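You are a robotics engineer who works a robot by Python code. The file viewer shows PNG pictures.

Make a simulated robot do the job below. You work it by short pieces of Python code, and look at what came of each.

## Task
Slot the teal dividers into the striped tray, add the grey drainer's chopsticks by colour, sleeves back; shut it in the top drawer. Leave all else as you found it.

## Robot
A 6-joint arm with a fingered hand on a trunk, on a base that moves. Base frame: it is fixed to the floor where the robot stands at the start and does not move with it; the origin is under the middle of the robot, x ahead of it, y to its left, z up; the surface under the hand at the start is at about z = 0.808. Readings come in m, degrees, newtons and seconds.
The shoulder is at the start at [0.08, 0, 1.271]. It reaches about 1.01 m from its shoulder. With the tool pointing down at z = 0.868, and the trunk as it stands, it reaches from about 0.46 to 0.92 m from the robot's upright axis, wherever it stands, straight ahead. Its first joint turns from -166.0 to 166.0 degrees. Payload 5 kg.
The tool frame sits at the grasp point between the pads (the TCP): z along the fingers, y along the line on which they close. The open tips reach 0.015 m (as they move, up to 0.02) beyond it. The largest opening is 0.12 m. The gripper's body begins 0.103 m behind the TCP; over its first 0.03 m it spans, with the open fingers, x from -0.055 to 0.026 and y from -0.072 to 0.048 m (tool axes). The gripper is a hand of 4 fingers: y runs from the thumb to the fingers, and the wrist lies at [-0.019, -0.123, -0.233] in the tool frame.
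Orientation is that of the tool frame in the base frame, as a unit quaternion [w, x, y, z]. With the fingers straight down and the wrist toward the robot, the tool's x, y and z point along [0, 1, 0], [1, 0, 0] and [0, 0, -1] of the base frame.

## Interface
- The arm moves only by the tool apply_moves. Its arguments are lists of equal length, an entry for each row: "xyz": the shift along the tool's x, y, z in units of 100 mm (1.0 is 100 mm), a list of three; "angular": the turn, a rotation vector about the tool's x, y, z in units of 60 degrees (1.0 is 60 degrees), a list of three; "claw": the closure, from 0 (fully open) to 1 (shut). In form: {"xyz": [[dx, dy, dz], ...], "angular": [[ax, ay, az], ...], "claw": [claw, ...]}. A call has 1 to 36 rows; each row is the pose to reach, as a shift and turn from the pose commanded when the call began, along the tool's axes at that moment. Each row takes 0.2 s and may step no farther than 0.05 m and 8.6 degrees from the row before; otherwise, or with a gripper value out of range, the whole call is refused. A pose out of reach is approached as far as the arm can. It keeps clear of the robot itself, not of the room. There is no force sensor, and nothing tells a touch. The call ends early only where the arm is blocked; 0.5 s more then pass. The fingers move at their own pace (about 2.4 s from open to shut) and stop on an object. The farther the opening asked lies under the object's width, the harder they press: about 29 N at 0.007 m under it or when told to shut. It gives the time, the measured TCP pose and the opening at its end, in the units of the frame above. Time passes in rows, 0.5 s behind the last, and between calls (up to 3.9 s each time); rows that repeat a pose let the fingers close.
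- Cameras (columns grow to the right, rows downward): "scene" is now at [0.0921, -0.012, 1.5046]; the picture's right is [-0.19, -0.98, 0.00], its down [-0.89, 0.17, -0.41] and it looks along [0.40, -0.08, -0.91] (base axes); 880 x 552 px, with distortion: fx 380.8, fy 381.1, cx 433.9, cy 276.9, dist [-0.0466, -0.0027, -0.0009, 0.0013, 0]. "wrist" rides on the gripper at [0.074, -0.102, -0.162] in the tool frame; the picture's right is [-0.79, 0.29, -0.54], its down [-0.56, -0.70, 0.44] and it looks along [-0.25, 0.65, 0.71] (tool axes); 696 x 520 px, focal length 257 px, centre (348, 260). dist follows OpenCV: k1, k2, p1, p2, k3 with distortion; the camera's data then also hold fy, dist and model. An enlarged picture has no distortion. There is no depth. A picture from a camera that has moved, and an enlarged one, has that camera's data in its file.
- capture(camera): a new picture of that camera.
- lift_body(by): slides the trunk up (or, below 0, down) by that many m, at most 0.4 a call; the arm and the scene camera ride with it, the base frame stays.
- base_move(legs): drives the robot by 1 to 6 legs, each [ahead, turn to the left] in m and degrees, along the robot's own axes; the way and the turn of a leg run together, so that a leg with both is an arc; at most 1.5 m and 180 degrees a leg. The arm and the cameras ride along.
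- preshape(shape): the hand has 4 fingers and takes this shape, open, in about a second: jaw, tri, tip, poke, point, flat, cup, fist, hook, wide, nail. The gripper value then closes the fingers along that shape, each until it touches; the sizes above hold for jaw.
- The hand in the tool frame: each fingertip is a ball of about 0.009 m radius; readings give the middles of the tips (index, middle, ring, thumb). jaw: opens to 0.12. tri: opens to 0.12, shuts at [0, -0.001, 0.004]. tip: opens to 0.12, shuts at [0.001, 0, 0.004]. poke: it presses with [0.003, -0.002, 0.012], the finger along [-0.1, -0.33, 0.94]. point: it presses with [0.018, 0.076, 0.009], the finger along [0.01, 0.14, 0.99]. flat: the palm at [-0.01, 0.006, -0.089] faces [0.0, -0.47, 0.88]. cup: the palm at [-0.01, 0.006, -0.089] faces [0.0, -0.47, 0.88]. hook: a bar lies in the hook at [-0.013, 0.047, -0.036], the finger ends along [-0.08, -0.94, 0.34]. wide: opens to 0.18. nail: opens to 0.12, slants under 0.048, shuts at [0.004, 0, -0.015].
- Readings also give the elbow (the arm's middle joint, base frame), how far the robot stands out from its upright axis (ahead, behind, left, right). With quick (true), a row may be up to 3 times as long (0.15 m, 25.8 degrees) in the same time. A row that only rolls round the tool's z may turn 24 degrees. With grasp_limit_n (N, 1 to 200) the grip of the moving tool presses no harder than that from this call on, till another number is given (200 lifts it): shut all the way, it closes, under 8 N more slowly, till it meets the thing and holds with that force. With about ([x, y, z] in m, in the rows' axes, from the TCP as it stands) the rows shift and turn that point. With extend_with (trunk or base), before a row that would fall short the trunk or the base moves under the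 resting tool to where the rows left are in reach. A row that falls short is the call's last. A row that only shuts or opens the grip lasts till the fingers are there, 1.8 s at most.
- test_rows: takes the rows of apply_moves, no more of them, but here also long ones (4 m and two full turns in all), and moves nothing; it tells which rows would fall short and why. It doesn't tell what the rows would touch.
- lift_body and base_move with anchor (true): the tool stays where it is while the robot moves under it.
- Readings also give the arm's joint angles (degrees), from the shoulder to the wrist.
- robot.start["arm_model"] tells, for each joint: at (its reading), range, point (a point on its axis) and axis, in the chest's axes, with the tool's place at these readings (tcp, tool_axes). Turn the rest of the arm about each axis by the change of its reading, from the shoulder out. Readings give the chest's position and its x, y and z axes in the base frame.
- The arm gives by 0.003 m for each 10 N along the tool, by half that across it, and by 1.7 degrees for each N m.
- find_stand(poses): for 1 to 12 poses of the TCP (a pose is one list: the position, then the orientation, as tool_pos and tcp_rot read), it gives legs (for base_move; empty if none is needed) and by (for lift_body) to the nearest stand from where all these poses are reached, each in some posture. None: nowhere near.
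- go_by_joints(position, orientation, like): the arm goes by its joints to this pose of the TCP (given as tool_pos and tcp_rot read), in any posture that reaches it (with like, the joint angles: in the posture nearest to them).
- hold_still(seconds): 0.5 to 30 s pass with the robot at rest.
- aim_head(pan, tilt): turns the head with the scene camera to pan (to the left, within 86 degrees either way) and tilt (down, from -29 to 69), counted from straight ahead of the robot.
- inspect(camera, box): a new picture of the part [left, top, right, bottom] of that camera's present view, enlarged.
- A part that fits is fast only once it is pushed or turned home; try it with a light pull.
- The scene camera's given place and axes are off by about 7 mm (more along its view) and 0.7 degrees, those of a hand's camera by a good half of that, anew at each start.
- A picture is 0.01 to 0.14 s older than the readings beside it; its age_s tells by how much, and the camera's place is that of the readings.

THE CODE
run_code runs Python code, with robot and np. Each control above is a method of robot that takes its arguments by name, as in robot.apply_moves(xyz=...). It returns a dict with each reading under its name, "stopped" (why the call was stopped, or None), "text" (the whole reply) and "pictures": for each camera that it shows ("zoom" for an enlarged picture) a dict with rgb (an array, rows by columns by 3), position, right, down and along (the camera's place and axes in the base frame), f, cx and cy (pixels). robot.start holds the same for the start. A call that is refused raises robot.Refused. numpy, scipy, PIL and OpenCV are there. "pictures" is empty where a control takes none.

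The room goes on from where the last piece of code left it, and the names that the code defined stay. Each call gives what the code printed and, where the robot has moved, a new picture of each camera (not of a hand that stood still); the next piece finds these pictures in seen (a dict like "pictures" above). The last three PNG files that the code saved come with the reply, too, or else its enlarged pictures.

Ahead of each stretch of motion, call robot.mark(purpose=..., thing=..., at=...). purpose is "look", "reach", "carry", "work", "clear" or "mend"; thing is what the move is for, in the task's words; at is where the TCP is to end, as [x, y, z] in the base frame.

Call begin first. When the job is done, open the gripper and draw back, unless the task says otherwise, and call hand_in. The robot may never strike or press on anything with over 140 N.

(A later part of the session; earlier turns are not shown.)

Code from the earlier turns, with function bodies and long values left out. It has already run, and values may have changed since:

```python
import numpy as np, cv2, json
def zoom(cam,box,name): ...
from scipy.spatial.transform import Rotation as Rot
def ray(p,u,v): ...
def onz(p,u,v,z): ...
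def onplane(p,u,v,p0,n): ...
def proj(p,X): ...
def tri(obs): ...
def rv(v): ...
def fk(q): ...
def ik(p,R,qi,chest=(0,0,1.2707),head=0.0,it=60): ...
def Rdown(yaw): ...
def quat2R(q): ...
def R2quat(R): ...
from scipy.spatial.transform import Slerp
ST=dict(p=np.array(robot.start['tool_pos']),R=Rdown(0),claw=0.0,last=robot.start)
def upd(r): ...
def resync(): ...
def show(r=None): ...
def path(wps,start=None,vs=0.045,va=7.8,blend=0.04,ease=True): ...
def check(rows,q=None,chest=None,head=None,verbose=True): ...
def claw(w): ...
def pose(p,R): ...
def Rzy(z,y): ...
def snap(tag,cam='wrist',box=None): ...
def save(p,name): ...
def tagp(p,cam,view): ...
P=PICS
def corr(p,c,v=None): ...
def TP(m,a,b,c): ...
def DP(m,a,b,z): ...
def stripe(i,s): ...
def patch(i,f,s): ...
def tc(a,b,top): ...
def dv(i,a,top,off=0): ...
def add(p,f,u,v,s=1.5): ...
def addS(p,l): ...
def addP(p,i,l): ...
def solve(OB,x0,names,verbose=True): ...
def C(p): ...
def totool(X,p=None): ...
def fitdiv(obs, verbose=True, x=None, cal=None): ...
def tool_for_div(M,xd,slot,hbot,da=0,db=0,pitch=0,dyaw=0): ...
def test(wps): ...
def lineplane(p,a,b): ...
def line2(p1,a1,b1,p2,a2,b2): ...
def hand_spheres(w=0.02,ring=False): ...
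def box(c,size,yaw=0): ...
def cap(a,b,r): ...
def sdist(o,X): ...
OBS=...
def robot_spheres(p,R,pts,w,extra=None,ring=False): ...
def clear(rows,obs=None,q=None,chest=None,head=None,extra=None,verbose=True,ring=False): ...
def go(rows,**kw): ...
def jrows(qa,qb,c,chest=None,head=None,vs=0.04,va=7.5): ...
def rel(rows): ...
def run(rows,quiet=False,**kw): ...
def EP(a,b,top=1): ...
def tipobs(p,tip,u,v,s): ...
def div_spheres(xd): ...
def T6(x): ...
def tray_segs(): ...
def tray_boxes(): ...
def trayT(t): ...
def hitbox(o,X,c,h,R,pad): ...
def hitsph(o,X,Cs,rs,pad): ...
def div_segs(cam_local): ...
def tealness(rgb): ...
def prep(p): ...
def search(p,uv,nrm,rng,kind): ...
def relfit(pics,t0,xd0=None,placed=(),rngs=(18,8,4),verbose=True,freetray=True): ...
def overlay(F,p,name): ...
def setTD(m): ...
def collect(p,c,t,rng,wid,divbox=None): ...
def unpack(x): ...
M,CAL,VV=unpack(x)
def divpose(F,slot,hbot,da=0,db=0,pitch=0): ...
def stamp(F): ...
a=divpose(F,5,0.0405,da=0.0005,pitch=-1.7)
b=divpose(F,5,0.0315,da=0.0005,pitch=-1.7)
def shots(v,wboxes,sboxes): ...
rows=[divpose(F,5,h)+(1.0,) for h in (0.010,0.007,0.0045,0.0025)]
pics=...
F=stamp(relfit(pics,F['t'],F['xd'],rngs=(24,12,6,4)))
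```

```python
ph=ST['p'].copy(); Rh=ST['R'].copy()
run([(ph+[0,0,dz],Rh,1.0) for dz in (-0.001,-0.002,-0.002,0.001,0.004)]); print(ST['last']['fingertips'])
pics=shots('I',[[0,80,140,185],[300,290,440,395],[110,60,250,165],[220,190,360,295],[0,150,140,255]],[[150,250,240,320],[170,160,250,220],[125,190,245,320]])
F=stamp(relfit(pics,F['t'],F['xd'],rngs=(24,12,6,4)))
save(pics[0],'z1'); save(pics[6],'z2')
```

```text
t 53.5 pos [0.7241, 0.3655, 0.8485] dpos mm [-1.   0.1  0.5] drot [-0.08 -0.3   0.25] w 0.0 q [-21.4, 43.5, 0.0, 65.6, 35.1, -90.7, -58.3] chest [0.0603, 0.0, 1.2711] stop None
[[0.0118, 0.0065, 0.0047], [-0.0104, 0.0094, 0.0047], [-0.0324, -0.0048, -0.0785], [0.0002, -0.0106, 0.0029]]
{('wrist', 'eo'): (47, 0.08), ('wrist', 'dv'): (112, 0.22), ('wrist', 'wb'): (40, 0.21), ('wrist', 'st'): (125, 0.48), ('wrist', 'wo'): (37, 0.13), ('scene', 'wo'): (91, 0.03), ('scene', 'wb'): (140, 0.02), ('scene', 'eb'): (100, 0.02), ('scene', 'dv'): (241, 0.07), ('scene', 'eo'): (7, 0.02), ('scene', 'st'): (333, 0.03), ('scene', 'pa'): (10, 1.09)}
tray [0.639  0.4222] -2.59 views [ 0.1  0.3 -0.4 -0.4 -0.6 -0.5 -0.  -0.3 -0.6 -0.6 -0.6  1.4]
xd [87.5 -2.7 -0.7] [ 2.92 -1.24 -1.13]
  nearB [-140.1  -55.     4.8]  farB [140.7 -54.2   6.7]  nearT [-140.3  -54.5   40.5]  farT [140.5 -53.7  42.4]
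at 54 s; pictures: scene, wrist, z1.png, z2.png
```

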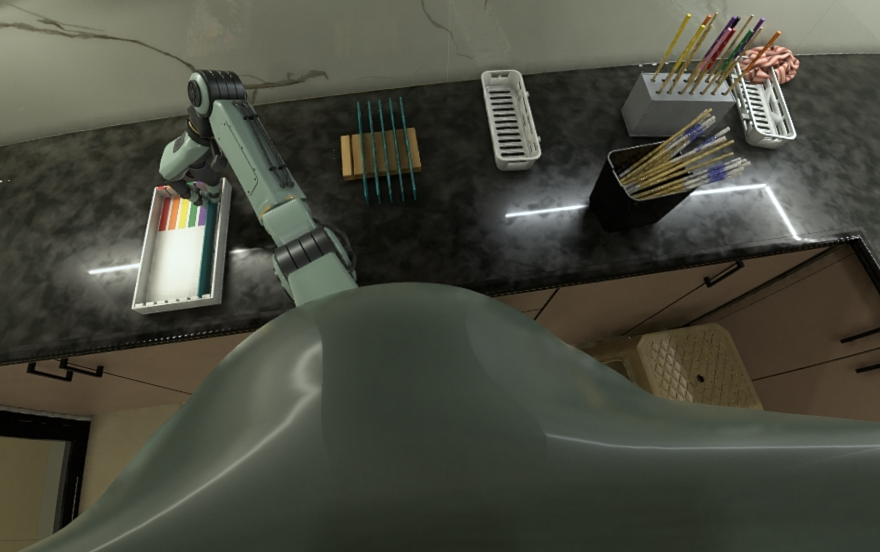

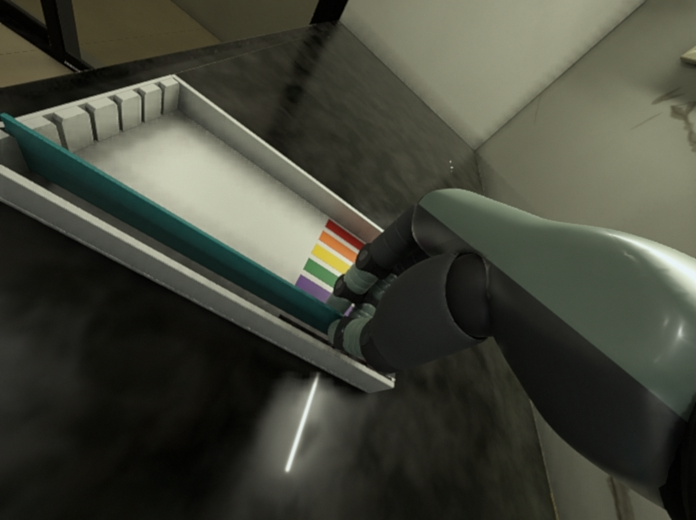

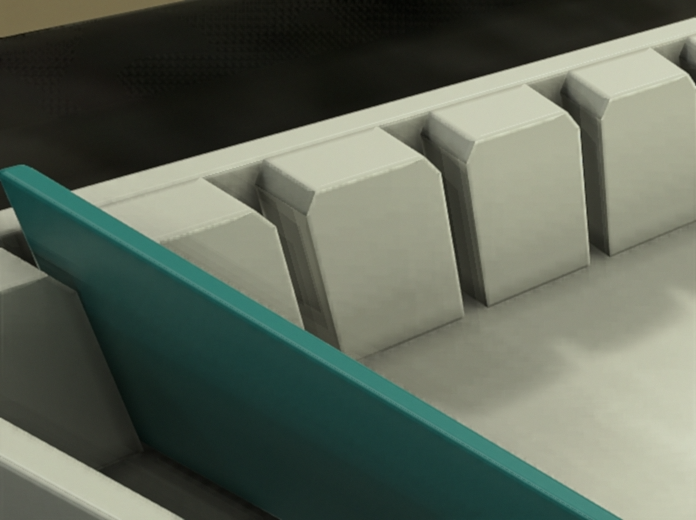

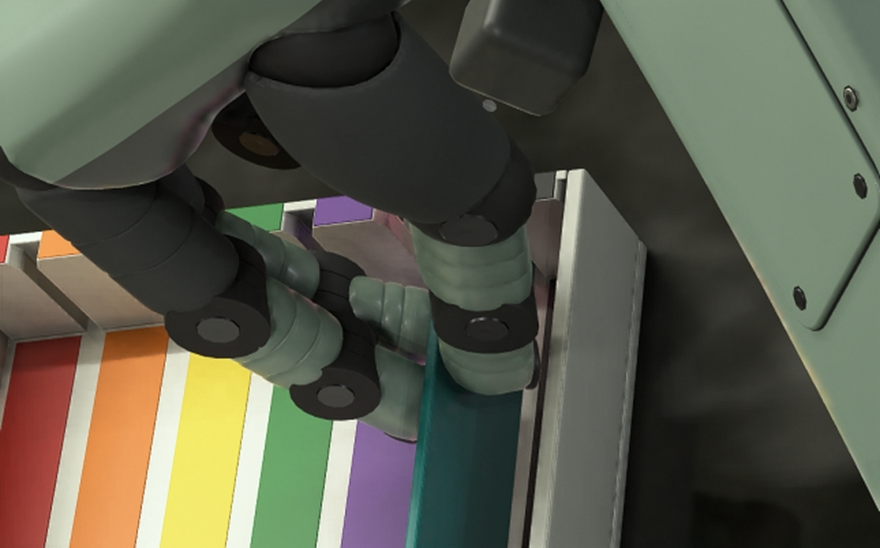

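```python
ST['p']=ST['p']+[-0.0011,0.0003,0.0005]; ph=ph+[-0.0011,0.0003,0.0005]
T=np.array([0.6388,0.4228,np.radians(-2.5)]); PLACED=[5]
RD=Rdown(90+np.degrees(M['dyaw']))
def gdiv(i): return DP(M,0,(2.5-i)*M['dp']+0.0007,0.8492)
robot.mark(purpose='clear',thing='teal divider',at=(ph+[0,0,0.03]).tolist())
run([(ph+[0,0,0.0012],Rh,1.0),(ph+[0,0,0.0012],Rh,claw(0.008)),(ph+[0,0.001,0.0012],Rh,claw(0.008)),(ph+[0,0.001,0.008],Rh,claw(0.008)),(ph+[0,0,0.022],Rh,claw(0.008))])
g=gdiv(1); robot.mark(purpose='reach',thing='teal divider',at=g.tolist())
OBS['tray']=box((T[0],T[1],0.828),(0.29,0.16,0.041),np.degrees(T[2]))
rows=path([(ST['p']+[0.005,-0.03,0.02],None,None),(g+[0,0.03,0.035],RD,None),(g+[0,0,0.018],RD,None,0.02)])
rows=[(p,R,claw(0.004)) for p,R,c in rows]
go(rows); print(ST['last']['fingertips'])
save(snap('sJ0','scene',[320,125,400,175]),'z1'); save(snap('wJ0','wrist',[110,190,250,295]),'z2'); save(snap('sJ1','scene',[125,170,245,320]),'z3'); snap('wJ1','wrist',[370,350,510,455])
print(proj(C(P['wJ0']),[dv(1,-1,1)(M),dv(2,-1,1)(M)]).round(0),proj(C(P['wJ1']),[dv(1,1,1)(M),dv(2,1,1)(M)]).round(0))
```

```text
t 55.8 pos [0.7228, 0.3646, 0.8664] dpos mm [-1.2 -1.1 -0.1] drot [-0.31 -0.17  0.02] w 0.0074 q [-21.4, 44.2, 0.0, 67.3, 35.2, -92.7, -56.9] chest [0.0604, 0.0, 1.2711] stop None
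n 11 ikerr 0.0 limit margin 8.5 qend [   8.   51.    0.   55.   39. -106.  -84.] maxstep 4.1 {'counter': (0.0427, 10, 0), 'tray': (0.0099, 0, 7), 'stand': (0.0012, 10, 18)}
t 58.4 pos [0.7976, 0.0287, 0.8687] dpos mm [-0.6  0.8  1.5] drot [-0.23  0.12  0.14] w 0.0037 q [7.9, 51.2, 0.0, 54.7, 38.3, -105.9, -84.4] chest [0.0604, -0.0001, 1.2711] stop None
[[0.0109, 0.0102, 0.005], [-0.0111, 0.0114, 0.0051], [-0.0331, -0.0079, -0.0648], [0.0004, -0.0113, 0.004]]
[[289. 155.]
 [130. 281.]] [[418. 245.]
 [416. 399.]]
at 58 s; pictures: scene, wrist, z1.png, z2.png, z3.png
```

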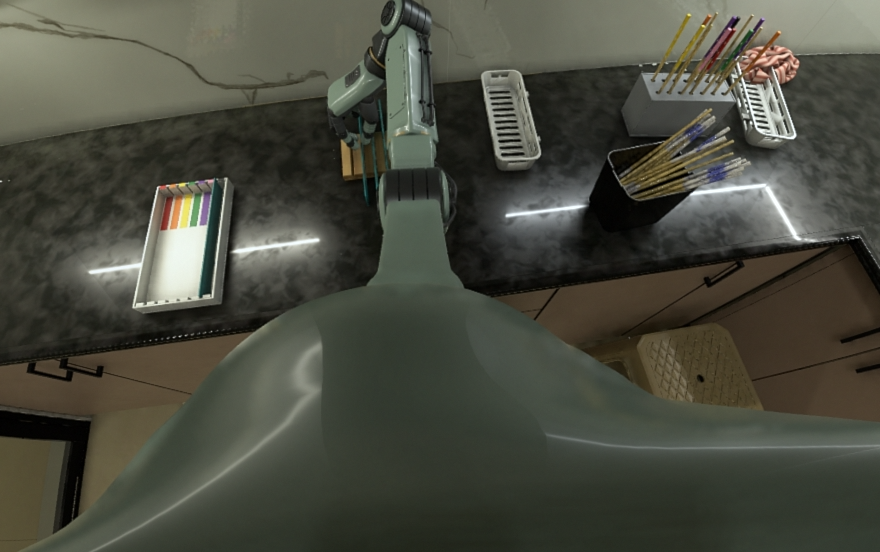

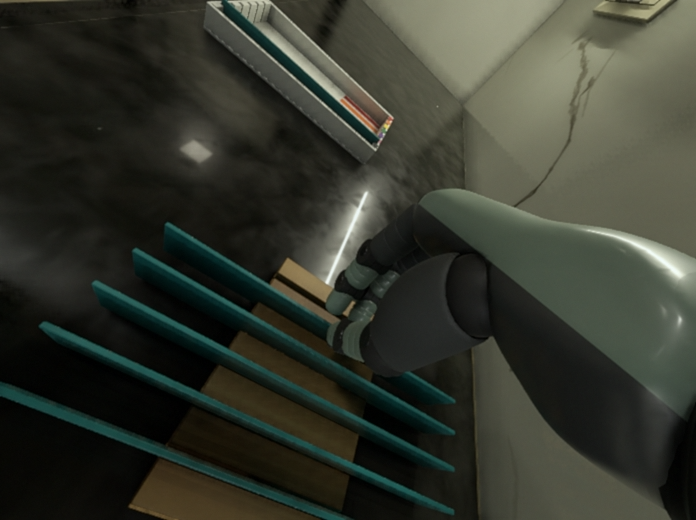

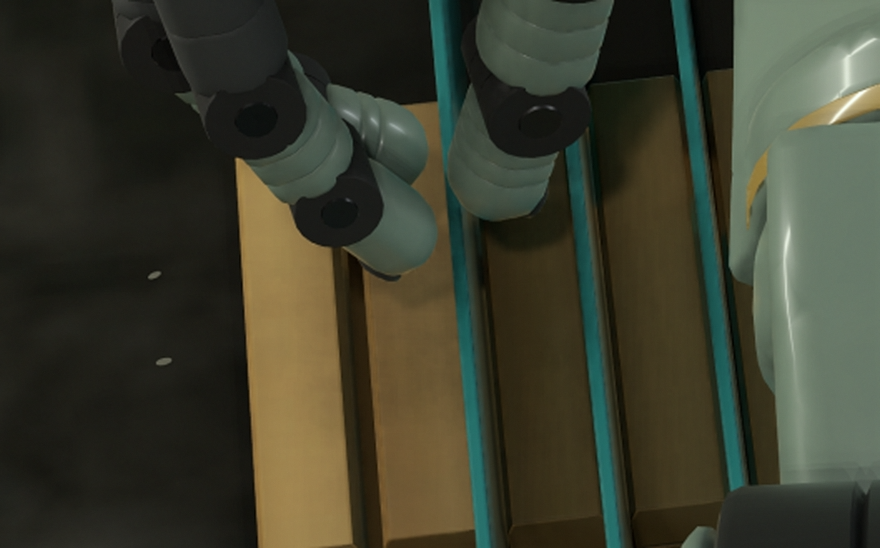

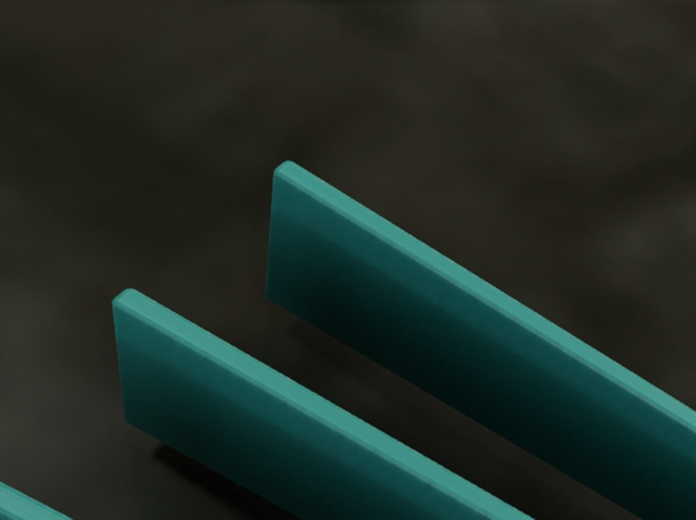

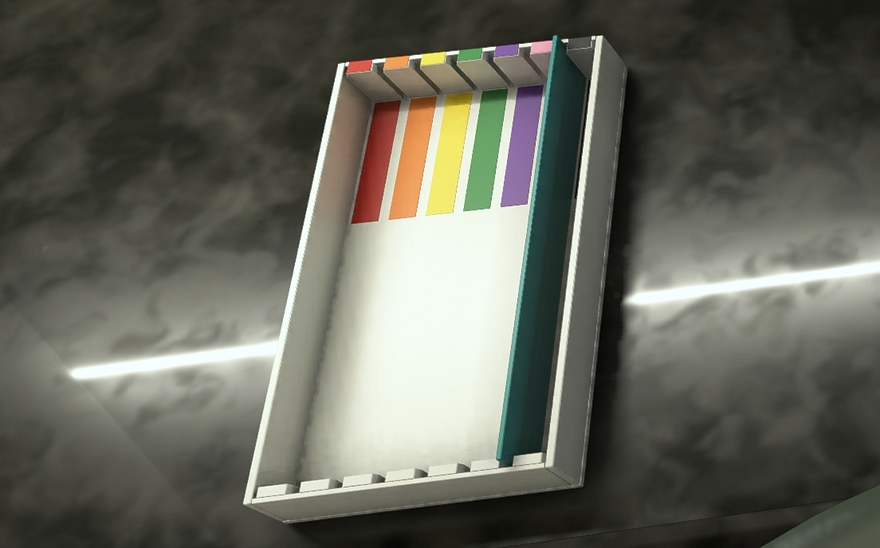

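```python
F0=relfit([P['sJ1']],T,None,placed=PLACED,rngs=(24,12,6,4)); print(F0['t'])
def pick_div(i):
    g=gdiv(i)
    run([(g+[0,0,dz],RD,claw(0.004)) for dz in (0.011,0.005,0.001,0)]+[(g,RD,1.0)]); print(ST['last']['fingertips'])
    return g
def carry_div(g,slot,xd0):
    m=dict(M,tx=T[0],ty=T[1],tyaw=T[2]); p,R=tool_for_div(m,xd0,slot,0.0475)
    robot.mark(purpose='carry',thing='teal divider',at=(p-[0,0,0.038]).tolist())
    rows=path([(g+[0,0,0.022],RD,1.0,0.011),(g+[-0.005,0.02,0.052],RD,1.0,0.025),(p+[0.012,-0.035,0.012],R,1.0,0.04),(p,R,1.0,0.022)])
    o={k:v for k,v in OBS.items() if k!='stand'}
    go(rows,extra=div_spheres(xd0),obs=o); print(ST['last']['fingertips'])
def look_div(v,xd0,show_=True):
    pics=shots(v,[[110,170,250,275],[380,335,520,440],[230,230,370,335],[180,130,320,235]],[[140,245,230,320],[160,165,250,235],[125,190,245,320]])
    F=stamp(relfit(pics,T,xd0,placed=PLACED,rngs=(36,18,9,5,4)))
    overlay(F,pics[0],'z1'); overlay(F,pics[1],'z2'); overlay(F,pics[6],'z3'); return F
XD0=np.r_[0.001,-0.0003,-0.002,np.radians([2.5,0,0])]
g=pick_div(1); carry_div(g,4,XD0)
F=look_div('K',XD0)
```

```text
{('scene', 'wo'): (26, 1.93), ('scene', 'eo'): (45, 0.95), ('scene', 'wb'): (34, 2.62), ('scene', 'eb'): (50, 2.24), ('scene', 'st'): (116, 1.89), ('scene', 'pa'): (37, 2.7)}
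tray [0.635  0.4174] -2.11 views [ 0.   0.  10.  -9.7  7.9  0. ]
[ 0.635   0.4174 -0.0369]
t 60.0 pos [0.7981, 0.0282, 0.8507] dpos mm [-0.1  0.3  1.5] drot [-0.34  0.12  0.14] w 0.0016 q [7.9, 50.7, 0.0, 52.7, 37.8, -103.9, -86.0] chest [0.0606, -0.0001, 1.2711] stop None
[[0.0124, 0.0074, 0.0057], [-0.0116, 0.0094, 0.0049], [-0.0326, -0.0074, -0.0674], [-0.0002, -0.0095, 0.0029]]
n 16 ikerr 0.0 limit margin 4.7 qend [ -27.   35.    0.   88.   34. -100.  -48.] maxstep 5.7 {'counter': (0.0085, 0, 37), 'tray': (0.0079, 15, 37)}
t 63.6 pos [0.6376, 0.3895, 0.8894] dpos mm [-0.8 -0.8 -0.7] drot [-0.32  0.17  0.1 ] w 0.001 q [-26.8, 35.6, 0.0, 87.8, 34.2, -99.9, -47.6] chest [0.0604, 0.0001, 1.2711] stop None
[[0.0124, 0.0074, 0.0057], [-0.0117, 0.009, 0.0049], [-0.0327, -0.0062, -0.0771], [-0.0002, -0.0095, 0.0029]]
{('wrist', 'wo'): (51, 0.04), ('wrist', 'eo'): (61, 0.28), ('wrist', 'dv'): (103, 0.06), ('wrist', 'st'): (17, 0.69), ('wrist', 'pa'): (8, 1.12), ('scene', 'wo'): (100, 0.03), ('scene', 'wb'): (82, 0.01), ('scene', 'eb'): (100, 0.82), ('scene', 'dv'): (188, 0.02), ('scene', 'st'): (38, 0.05)}
tray [0.6387 0.4199] -3.35 views [ 0.7  0.2 -0.5  0.2  0.1  0.9 -0.7 -0.  -1.1 -2.4  1.5 -1.2]
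xd [ 0.7 -0.9  2. ] [ 3.19  0.93 -0.73]
  nearB [-141.   -36.1   45.4]  farB [139.6 -27.9  40.1]  nearT [-140.3  -35.4   81.1]  farT [140.3 -27.2  75.8]
at 64 s; pictures: scene, wrist, z1.png, z2.png, z3.png
```

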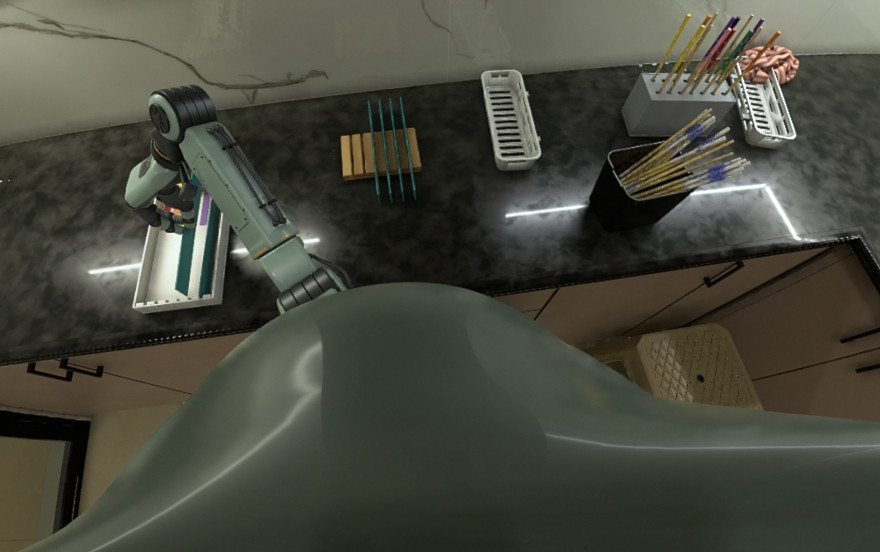

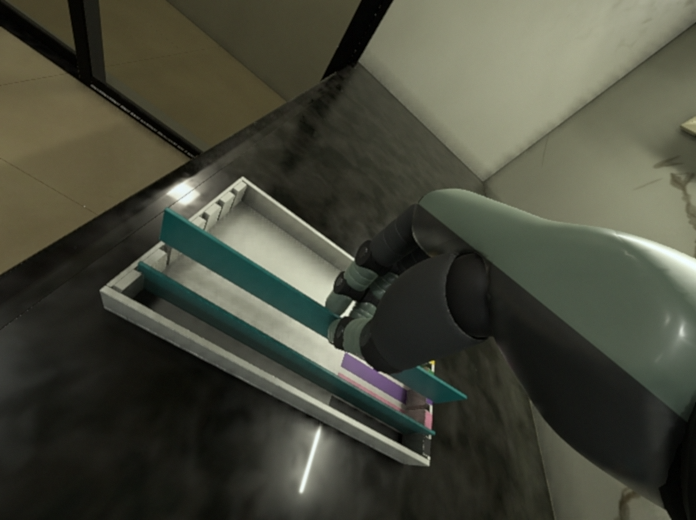

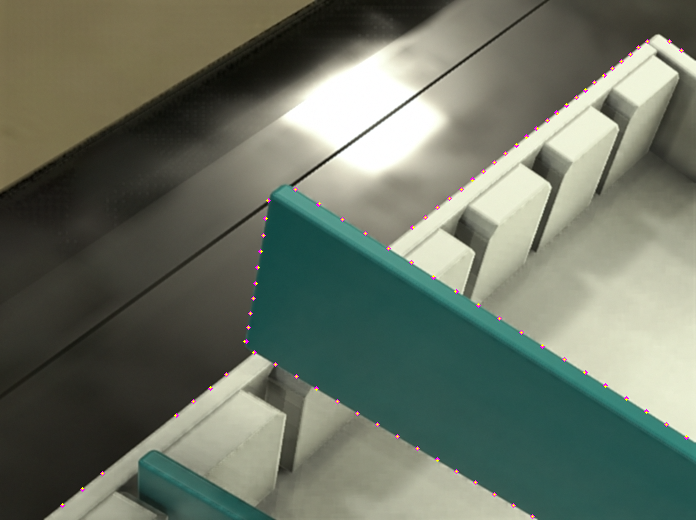

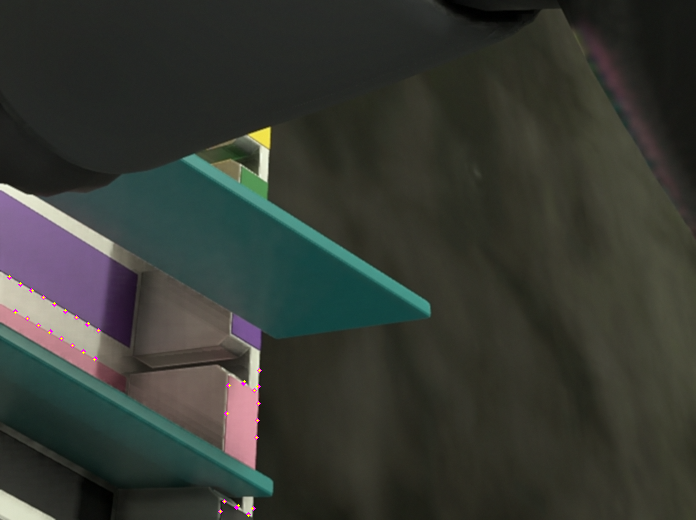

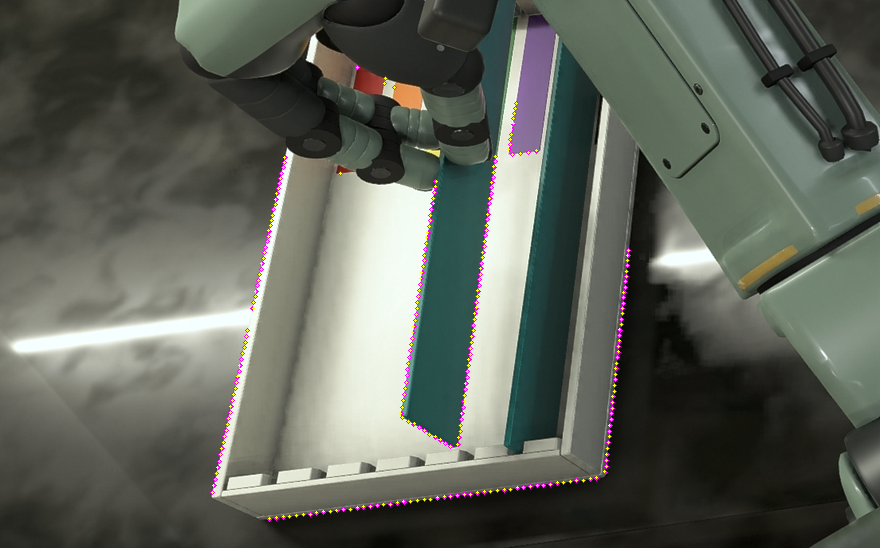

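```python
HP=np.array([(326,308),(332,285),(340,270),(355,258),(357,243),(415,203),(425,192),(455,187),(500,205),(560,226),(640,238),(696,255),(696,520),(665,520),(660,488),(600,468),(545,418),(492,342),(470,345),(430,362),(385,374),(365,364),(345,354),(327,343),(328,325)],np.int32)
HM=np.zeros((520,696),np.uint8); cv2.fillPoly(HM,[HP],1); HM=cv2.dilate(HM,np.ones((9,9),np.uint8))
_hitsph=hitsph; CUR={}
def hitsph(o,X,Cs,rs,pad):
    wp_=CUR.get('w')
    if wp_ is not None and np.linalg.norm(o-wp_['position'])<0.02:
        uv=proj(wp_,X); u=np.clip(uv[:,0],0,695).astype(int); v=np.clip(uv[:,1],0,519).astype(int); return HM[v,u]>0
    return _hitsph(o,X,Cs,rs,pad)
def setcur(p): CUR['w']=dict(C(p),f=257.1,cx=348.0,cy=260.0)
def look_div(v,xd0,pics=None,rngs=(36,18,9,5,4)):
    pics=pics or shots(v,[[110,170,250,275],[380,335,520,440],[230,230,370,335],[180,130,320,235]],[[130,245,220,320],[160,165,250,235],[125,190,245,320]])
    setcur(pics[0]); F=stamp(relfit(pics,T,xd0,placed=PLACED,rngs=rngs))
    overlay(F,pics[0],'z1'); overlay(F,pics[1],'z2'); overlay(F,pics[6],'z3'); return F
T=F['t'].copy()
F=look_div('K',F['xd'],[P['wK%d'%i] for i in range(4)]+[P['sK%d'%i] for i in range(3)],rngs=(12,6,4))
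```

```text
{('wrist', 'wo'): (50, 0.04), ('wrist', 'eo'): (63, 0.29), ('wrist', 'dv'): (143, 0.09), ('wrist', 'st'): (17, 0.63), ('wrist', 'pa'): (10, 0.67), ('scene', 'wo'): (100, 0.02), ('scene', 'wb'): (82, 0.03), ('scene', 'eb'): (100, 0.79), ('scene', 'dv'): (188, 0.07), ('scene', 'st'): (40, 0.07)}
tray [0.6387 0.4198] -3.35 views [ 0.7  0.2 -0.4  0.1  0.1  0.8 -0.7 -0.2 -1.1 -2.4  1.4 -1.4]
xd [ 0.7 -1.1  2. ] [ 3.2   0.95 -0.74]
  nearB [-141.   -36.1   45.4]  farB [139.6 -27.8  40. ]  nearT [-140.3  -35.4   81.1]  farT [140.3 -27.1  75.7]
at 64 s; pictures: z1.png, z2.png, z3.png
```

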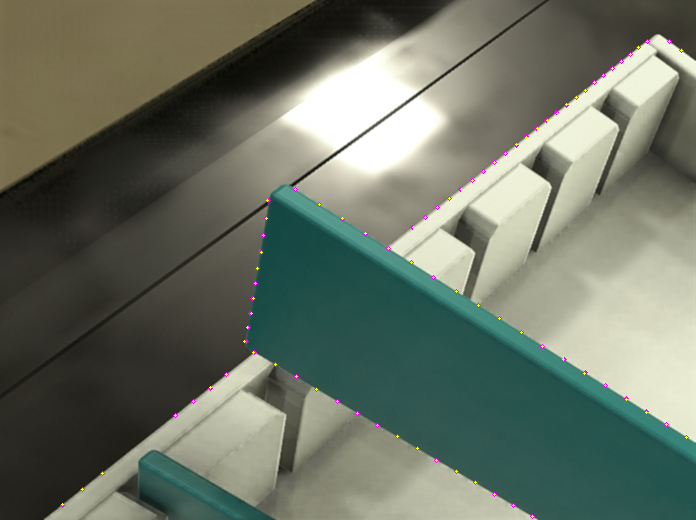

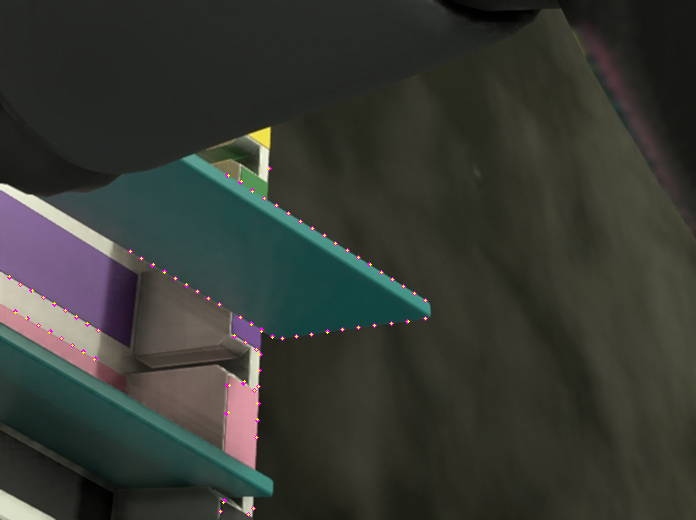

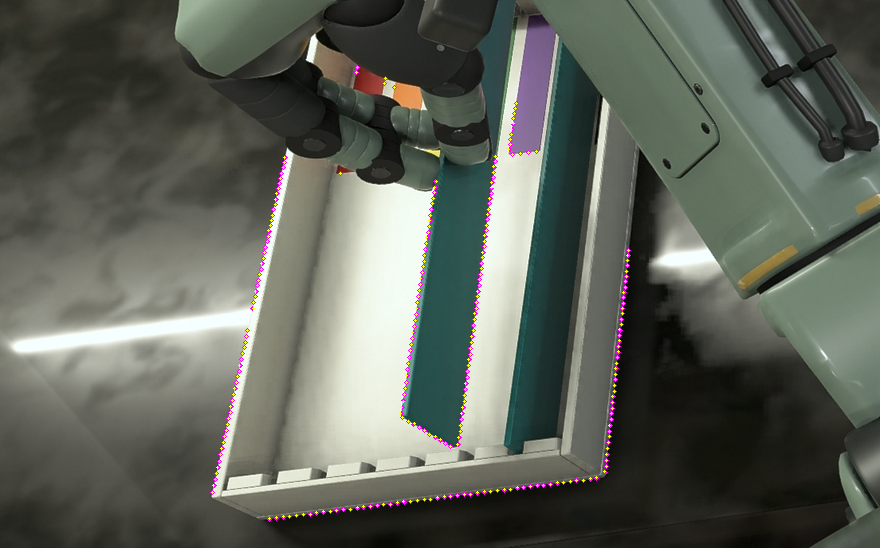

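```python
def insert_div(F,slot,hend=0.0075):
    robot.mark(purpose='work',thing='teal divider',at=divpose(F,slot,hend)[0].tolist())
    a=divpose(F,slot,0.039,pitch=0.7)
    rows=[((ST['p']+a[0])/2,Slerp([0,1],Rot.from_matrix([ST['R'],a[1]]))(0.5).as_matrix(),1.0),a+(1.0,)]
    for h,pi in [(0.036,0.7),(0.033,0.7),(0.030,0.6),(0.027,0.5),(0.022,0.3),(0.016,0.1),(0.011,0),(hend,0)]: rows.append(divpose(F,slot,h,pitch=pi)+(1.0,))
    run(rows); print(ST['last']['fingertips'])
T=F['t'].copy(); insert_div(F,4)
F=look_div('L',F['xd'])
```

```text
t 65.9 pos [0.6371, 0.3885, 0.8531] dpos mm [-1.2 -0.1 -1.9] drot [0.06 0.17 0.29] w 0.001 q [-26.5, 32.1, 0.0, 87.4, 33.8, -94.6, -49.5] chest [0.0605, 0.0001, 1.2711] stop None
[[0.0124, 0.0074, 0.0057], [-0.0117, 0.009, 0.0049], [-0.0327, -0.0062, -0.0771], [-0.0002, -0.0095, 0.0029]]
{('wrist', 'eo'): (69, 0.26), ('wrist', 'dv'): (75, 0.08), ('wrist', 'wb'): (2, 0.8), ('wrist', 'pa'): (19, 0.65), ('wrist', 'wo'): (30, 0.1), ('scene', 'wo'): (101, 0.01), ('scene', 'wb'): (86, 0.05), ('scene', 'eb'): (100, 0.8), ('scene', 'dv'): (82, 0.02), ('scene', 'st'): (6, 0.01)}
tray [0.6393 0.4197] -3.35 views [ 0.4  0.3 -0.2 -0.3 -0.7  0.4 -0.4 -0.3 -0.2  0.   1.  -0.3]
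xd [-0.7 -1.1  0.1] [ 4.03  0.83 -0.49]
  nearB [-140.1  -32.6    8.1]  farB [140.7 -32.9   8.6]  nearT [-140.1  -32.3   43.8]  farT [140.7 -32.6  44.3]
at 66 s; pictures: scene, wrist, z1.png, z2.png, z3.png
```

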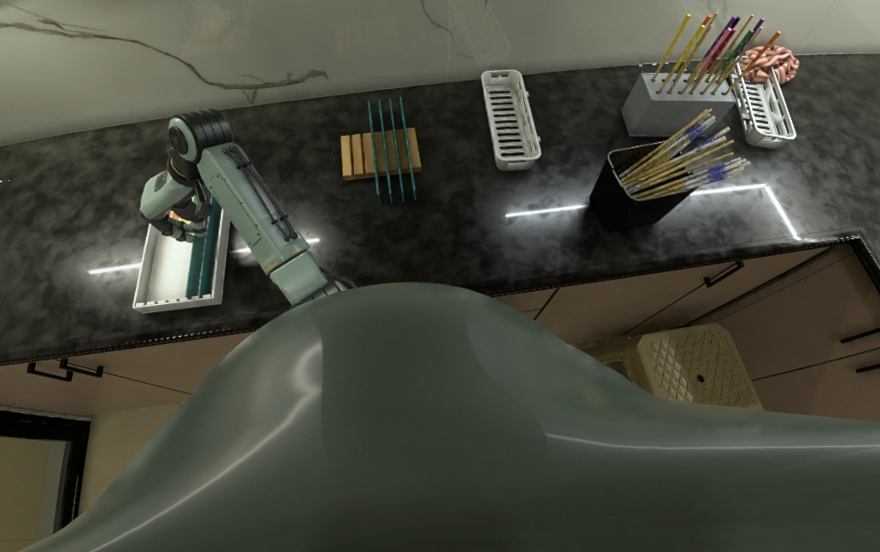

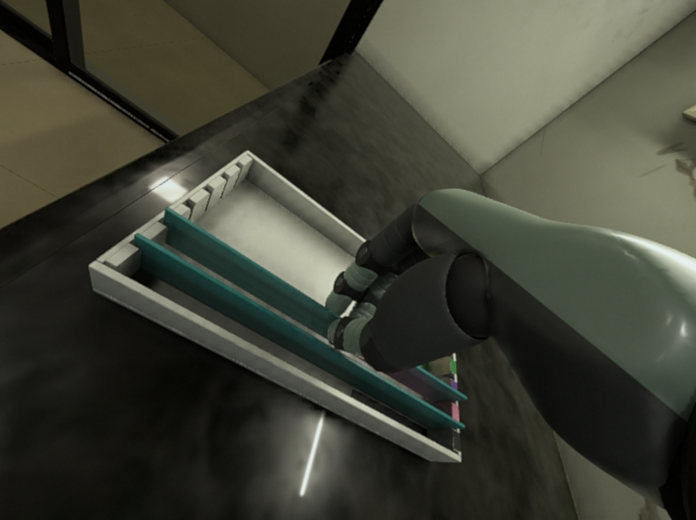

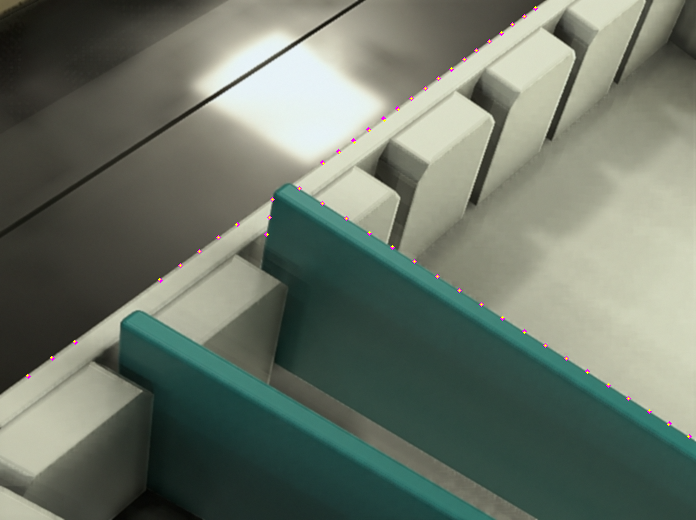

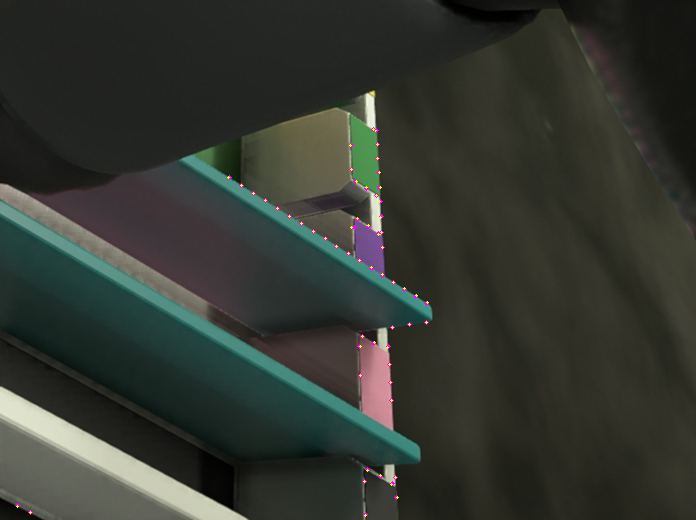

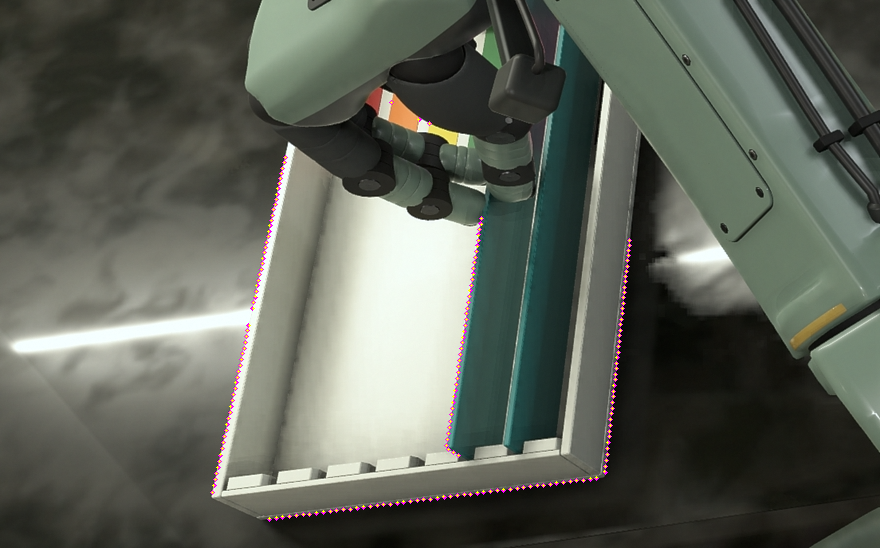

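```python
CO=claw(0.0045)
def release_div():
    p,R=ST['p'].copy(),ST['R'].copy()
    robot.mark(purpose='clear',thing='teal divider',at=(p+[0,0,0.02]).tolist())
    run([(p,R,CO),(p+[0,0.0005,0.001],R,CO),(p+[0,0.0005,0.007],R,CO),(p+[0,0,0.02],R,CO)])
def gdiv(i): return DP(M,0,(2.5-i)*M['dp']+0.0005,0.8478)
def fetch_div(i):
    g=gdiv(i); robot.mark(purpose='reach',thing='teal divider',at=g.tolist())
    rows=path([(ST['p']+[0.01,-0.03,0.015],None,None),(g+[0,0.03,0.04],RD,None),(g+[0,0,0.022],RD,None,0.02)])
    rows=[(p,R,CO) for p,R,c in rows]+[(g+[0,0,dz],RD,CO) for dz in (0.018,0.012,0.006,0.002,0)]+[(g,RD,1.0)]
    go(rows,obs={k:v for k,v in OBS.items() if k!='stand'}); print(ST['last']['fingertips'])
    return g
T=F['t'].copy(); release_div(); PLACED.append(4)
g=fetch_div(2); snap('sM9','scene',[325,125,405,175]); snap('sM8','scene',[125,170,245,320])
XD0=np.r_[0.0005,-0.001,-0.0005,np.radians([3.2,0.5,-0.6])]
carry_div(g,3,XD0)
F=look_div('N',XD0); save(P['sM8'],'z3')
```

```text
t 67.2 pos [0.6377, 0.3877, 0.8759] dpos mm [-0.6 -0.9  0.9] drot [0.06 0.17 0.29] w 0.0032 q [-26.5, 33.2, 0.0, 89.2, 33.9, -96.9, -47.9] chest [0.0604, 0.0, 1.2711] stop None
n 19 ikerr 0.0 limit margin 5.8 qend [  10.   51.    0.   51.   38. -104.  -88.] maxstep 6.3 {'counter': (0.0233, 18, 0), 'tray': (0.0169, 0, 18)}
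t 72.2 pos [0.7964, 0.002, 0.8502] dpos mm [-0.6  0.2  2.4] drot [-0.12 -0.23 -0.09] w 0.0 q [10.2, 50.9, 0.0, 51.9, 38.0, -104.6, -88.2] chest [0.0605, -0.0001, 1.2711] stop None
[[0.0106, 0.0074, 0.0047], [-0.0119, 0.0082, 0.0051], [-0.0321, -0.0079, -0.071], [0.0004, -0.0104, 0.0021]]
n 17 ikerr 0.0 limit margin 3.9 qend [-28.  36.   0.  87.  33. -97. -46.] maxstep 5.8 {'counter': (0.0044, 0, 37), 'tray': (0.0079, 16, 37)}
t 76.0 pos [0.6389, 0.4099, 0.8917] dpos mm [-0.4  0.1  0. ] drot [ 0.03  0.14 -0.06] w 0.0003 q [-28.5, 36.0, 0.0, 87.3, 33.1, -97.3, -45.7] chest [0.0604, 0.0001, 1.2711] stop None
[[0.0111, 0.0093, 0.004], [-0.0112, 0.008, 0.0039], [-0.0332, -0.0053, -0.078], [0.0004, -0.0104, 0.0021]]
{('wrist', 'wo'): (55, 0.0), ('wrist', 'eo'): (45, 0.11), ('wrist', 'dv'): (152, 0.06), ('wrist', 'st'): (8, 0.01), ('wrist', 'pa'): (9, 1.21), ('scene', 'wo'): (98, 0.04), ('scene', 'wb'): (58, 0.01), ('scene', 'eb'): (100, 0.84), ('scene', 'dv'): (201, 0.05), ('scene', 'st'): (22, 0.12)}
tray [0.639  0.4196] -3.37 views [ 0.6 -0.1 -0.8  0.5 -0.2  0.4 -0.5  0.5  0.5 -2.5  2.2 -1.7]
xd [ 1.3 -2.5  1.6] [2.47 0.37 0.02]
  nearB [-141.2   -9.9   45.4]  farB [139.6 -13.2  45.3]  nearT [-141.2  -10.4   81.1]  farT [139.6 -13.7  80.9]
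at 76 s; pictures: scene, wrist, z1.png, z2.png, z3.png
```

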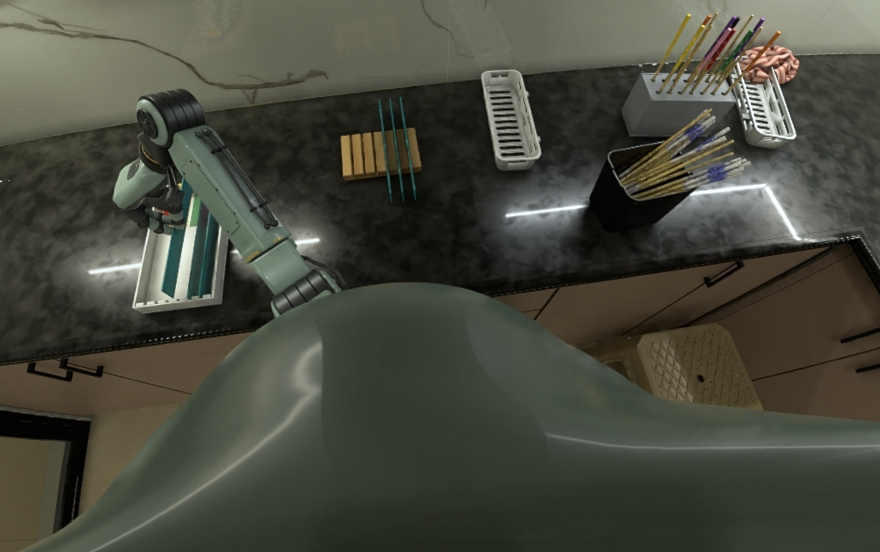

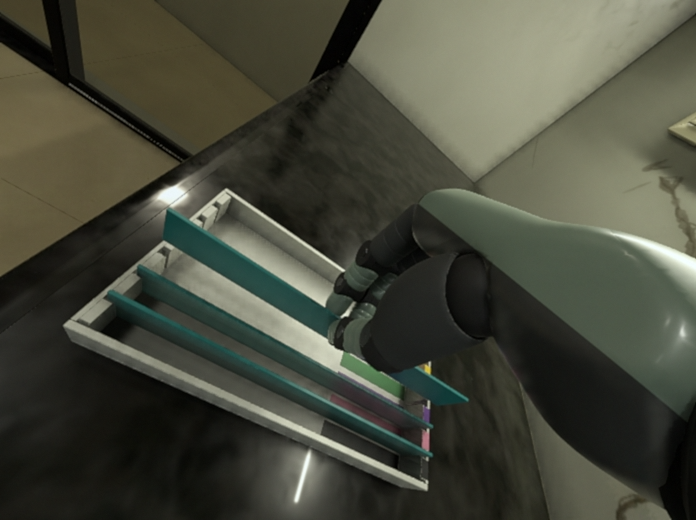

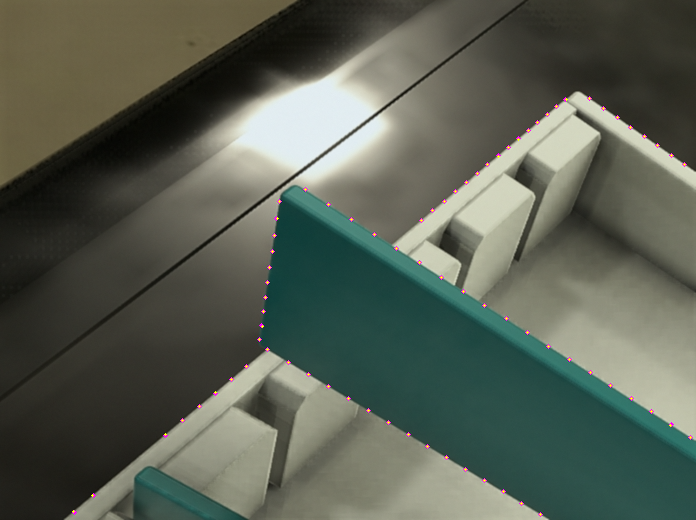

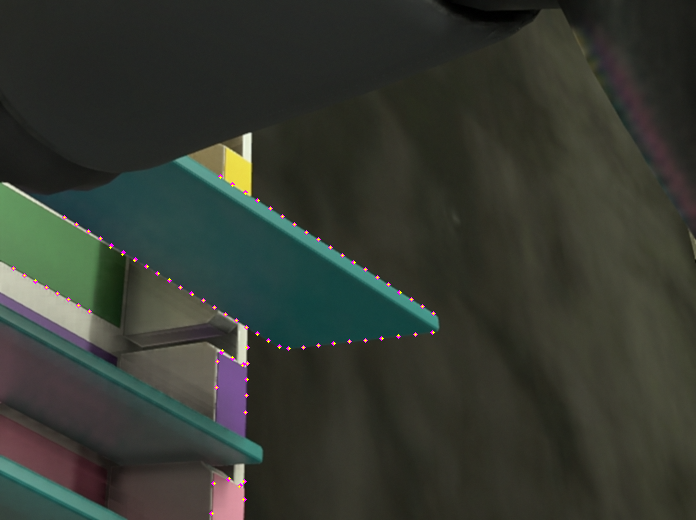

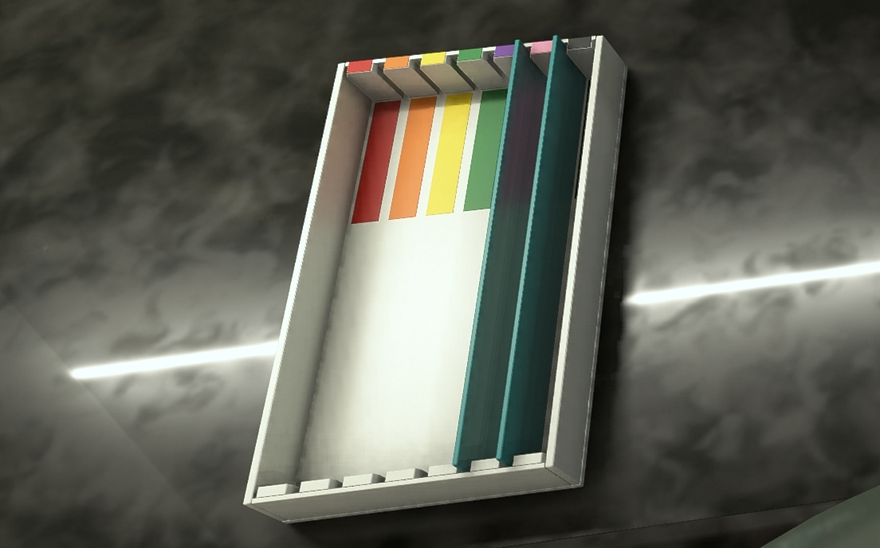

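```python
T=F['t'].copy(); insert_div(F,3)
F=look_div('O',F['xd'])
```

```text
t 78.7 pos [0.6379, 0.4097, 0.8561] dpos mm [-2.2 -1.1  2.3] drot [-0.26 -0.22  0.18] w 0.0003 q [-28.8, 34.4, 0.0, 83.8, 32.3, -93.6, -49.2] chest [0.0601, -0.0002, 1.2711] stop None
[[0.0113, 0.0075, 0.0051], [-0.0112, 0.008, 0.0039], [-0.0346, -0.0045, -0.0774], [0.0001, -0.0091, 0.003]]
{('wrist', 'eo'): (58, 0.34), ('wrist', 'dv'): (121, 0.05), ('wrist', 'pa'): (13, 0.92), ('wrist', 'st'): (13, 0.26), ('wrist', 'wo'): (37, 0.05), ('scene', 'wo'): (92, 0.03), ('scene', 'wb'): (60, 0.02), ('scene', 'eb'): (100, 0.02), ('scene', 'dv'): (104, 0.06), ('scene', 'st'): (4, 0.01)}
tray [0.6396 0.4188] -3.41 views [ 0.3  0.  -0.3 -0.5 -0.8 -0.5 -0.4 -0.4 -1.  -0.5  0.8 -0. ]
xd [-1.3 -1.  -6.5] [ 3.39 -5.1   0.29]
  nearB [-136.   -11.1    3.8]  farB [143.3 -11.3  32.4]  nearT [-139.6  -10.3   39.3]  farT [139.7 -10.5  67.9]
at 79 s; pictures: scene, wrist, z1.png, z2.png, z3.png
```

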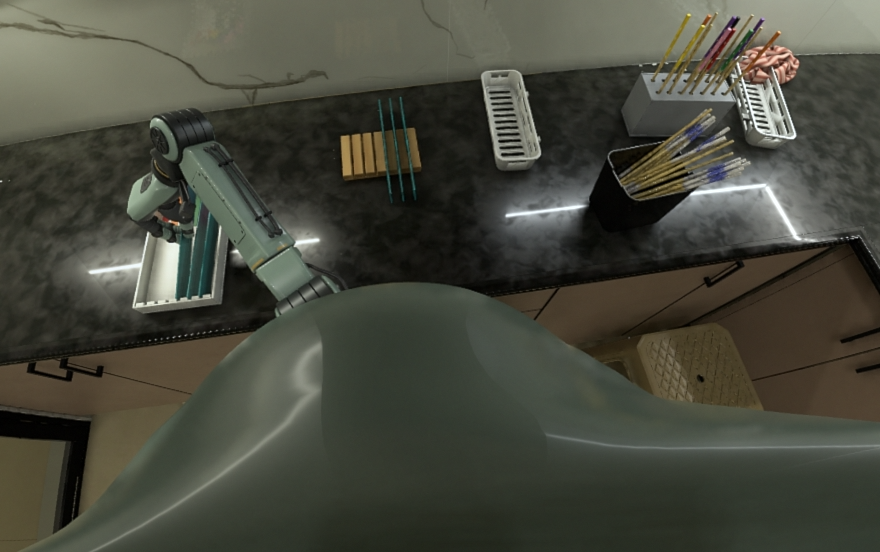

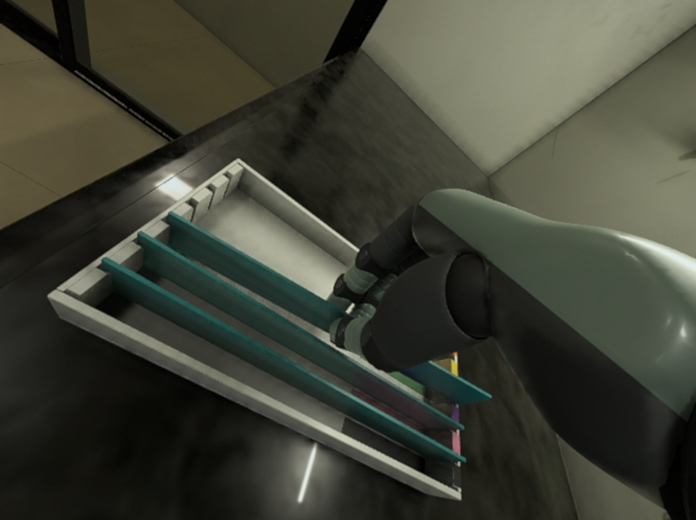

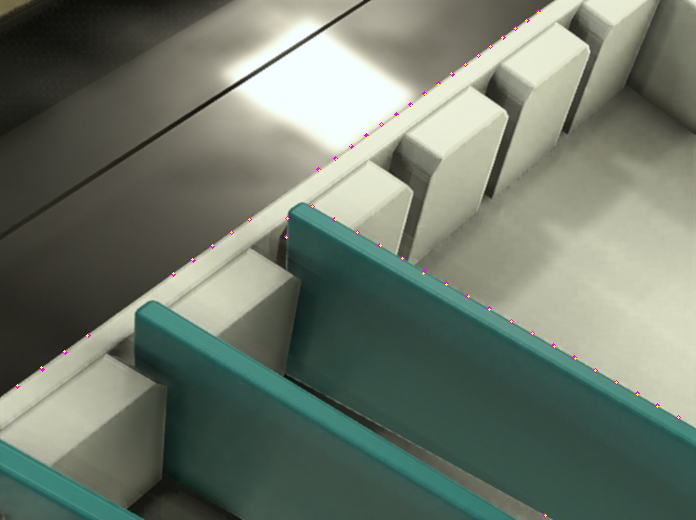

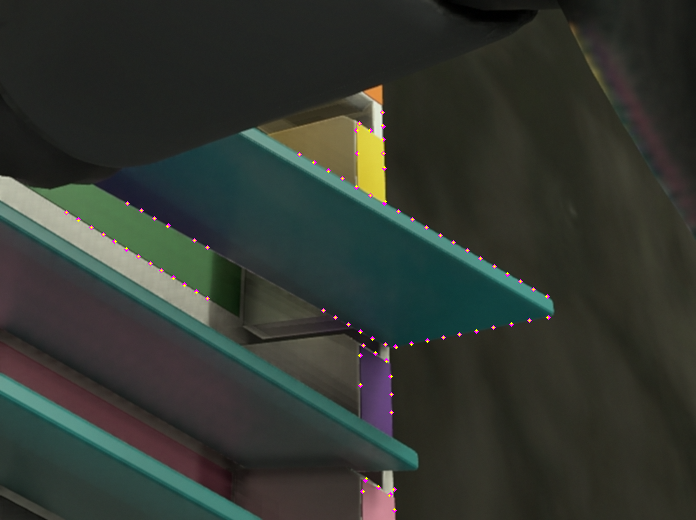

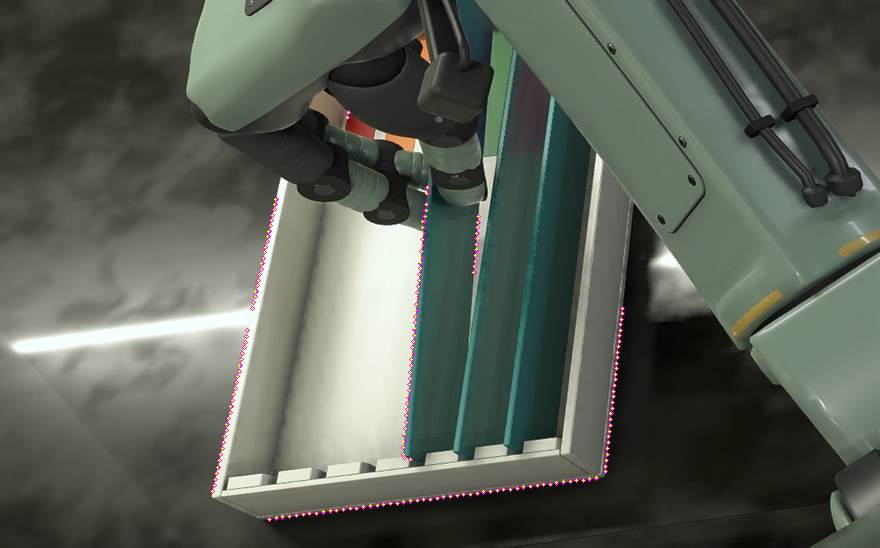

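```python
robot.mark(purpose='mend',thing='teal divider',at=divpose(F,3,0.0135)[0].tolist())
F['cp']=F['cp']+[-0.0012,0,0.0015]
rows=[divpose(F,3,h,da=da,pitch=pi)+(1.0,) for h,da,pi in [(0.0225,0.003,-5.0),(0.0275,0.001,-3.2),(0.0275,0.0001,-3.0),(0.0245,0.0001,-2.7),(0.021,0,-1.8),(0.017,0,-0.8),(0.0135,0,0)]]
run(rows); print(ST['last']['fingertips'])
F=look_div('P',F['xd'])
```

```text
t 80.4 pos [0.6382, 0.4104, 0.8513] dpos mm [-0.  -0.1  0.2] drot [-0.34  0.05  0.11] w 0.0003 q [-27.2, 36.3, 0.0, 78.6, 36.7, -94.5, -48.0] chest [0.0606, 0.0, 1.2711] stop None
[[0.0113, 0.0075, 0.0051], [-0.0111, 0.0077, 0.0049], [-0.0346, -0.0045, -0.0774], [0.0002, -0.0083, 0.0025]]
{('wrist', 'wo'): (41, 0.11), ('wrist', 'eo'): (70, 0.25), ('wrist', 'dv'): (121, 0.21), ('wrist', 'pa'): (19, 0.82), ('scene', 'wo'): (94, 0.01), ('scene', 'wb'): (78, 0.03), ('scene', 'eb'): (100, 0.06), ('scene', 'dv'): (161, 0.72), ('scene', 'st'): (31, 0.84)}
tray [0.6396 0.4195] -3.35 views [ 0.7  0.5 -0.3 -0.6 -0.7  0.2 -0.6 -0.4  0.5 -2.  -0.8 -0.2]
xd [-0.2 -1.1 -7.1] [ 3.87 -4.18  0.18]
  nearB [-141.1  -11.1   16.6]  farB [139.6 -11.   10.8]  nearT [-140.4  -10.7   52.3]  farT [140.3 -10.7  46.5]
at 80 s; pictures: scene, wrist, z1.png, z2.png, z3.png
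```

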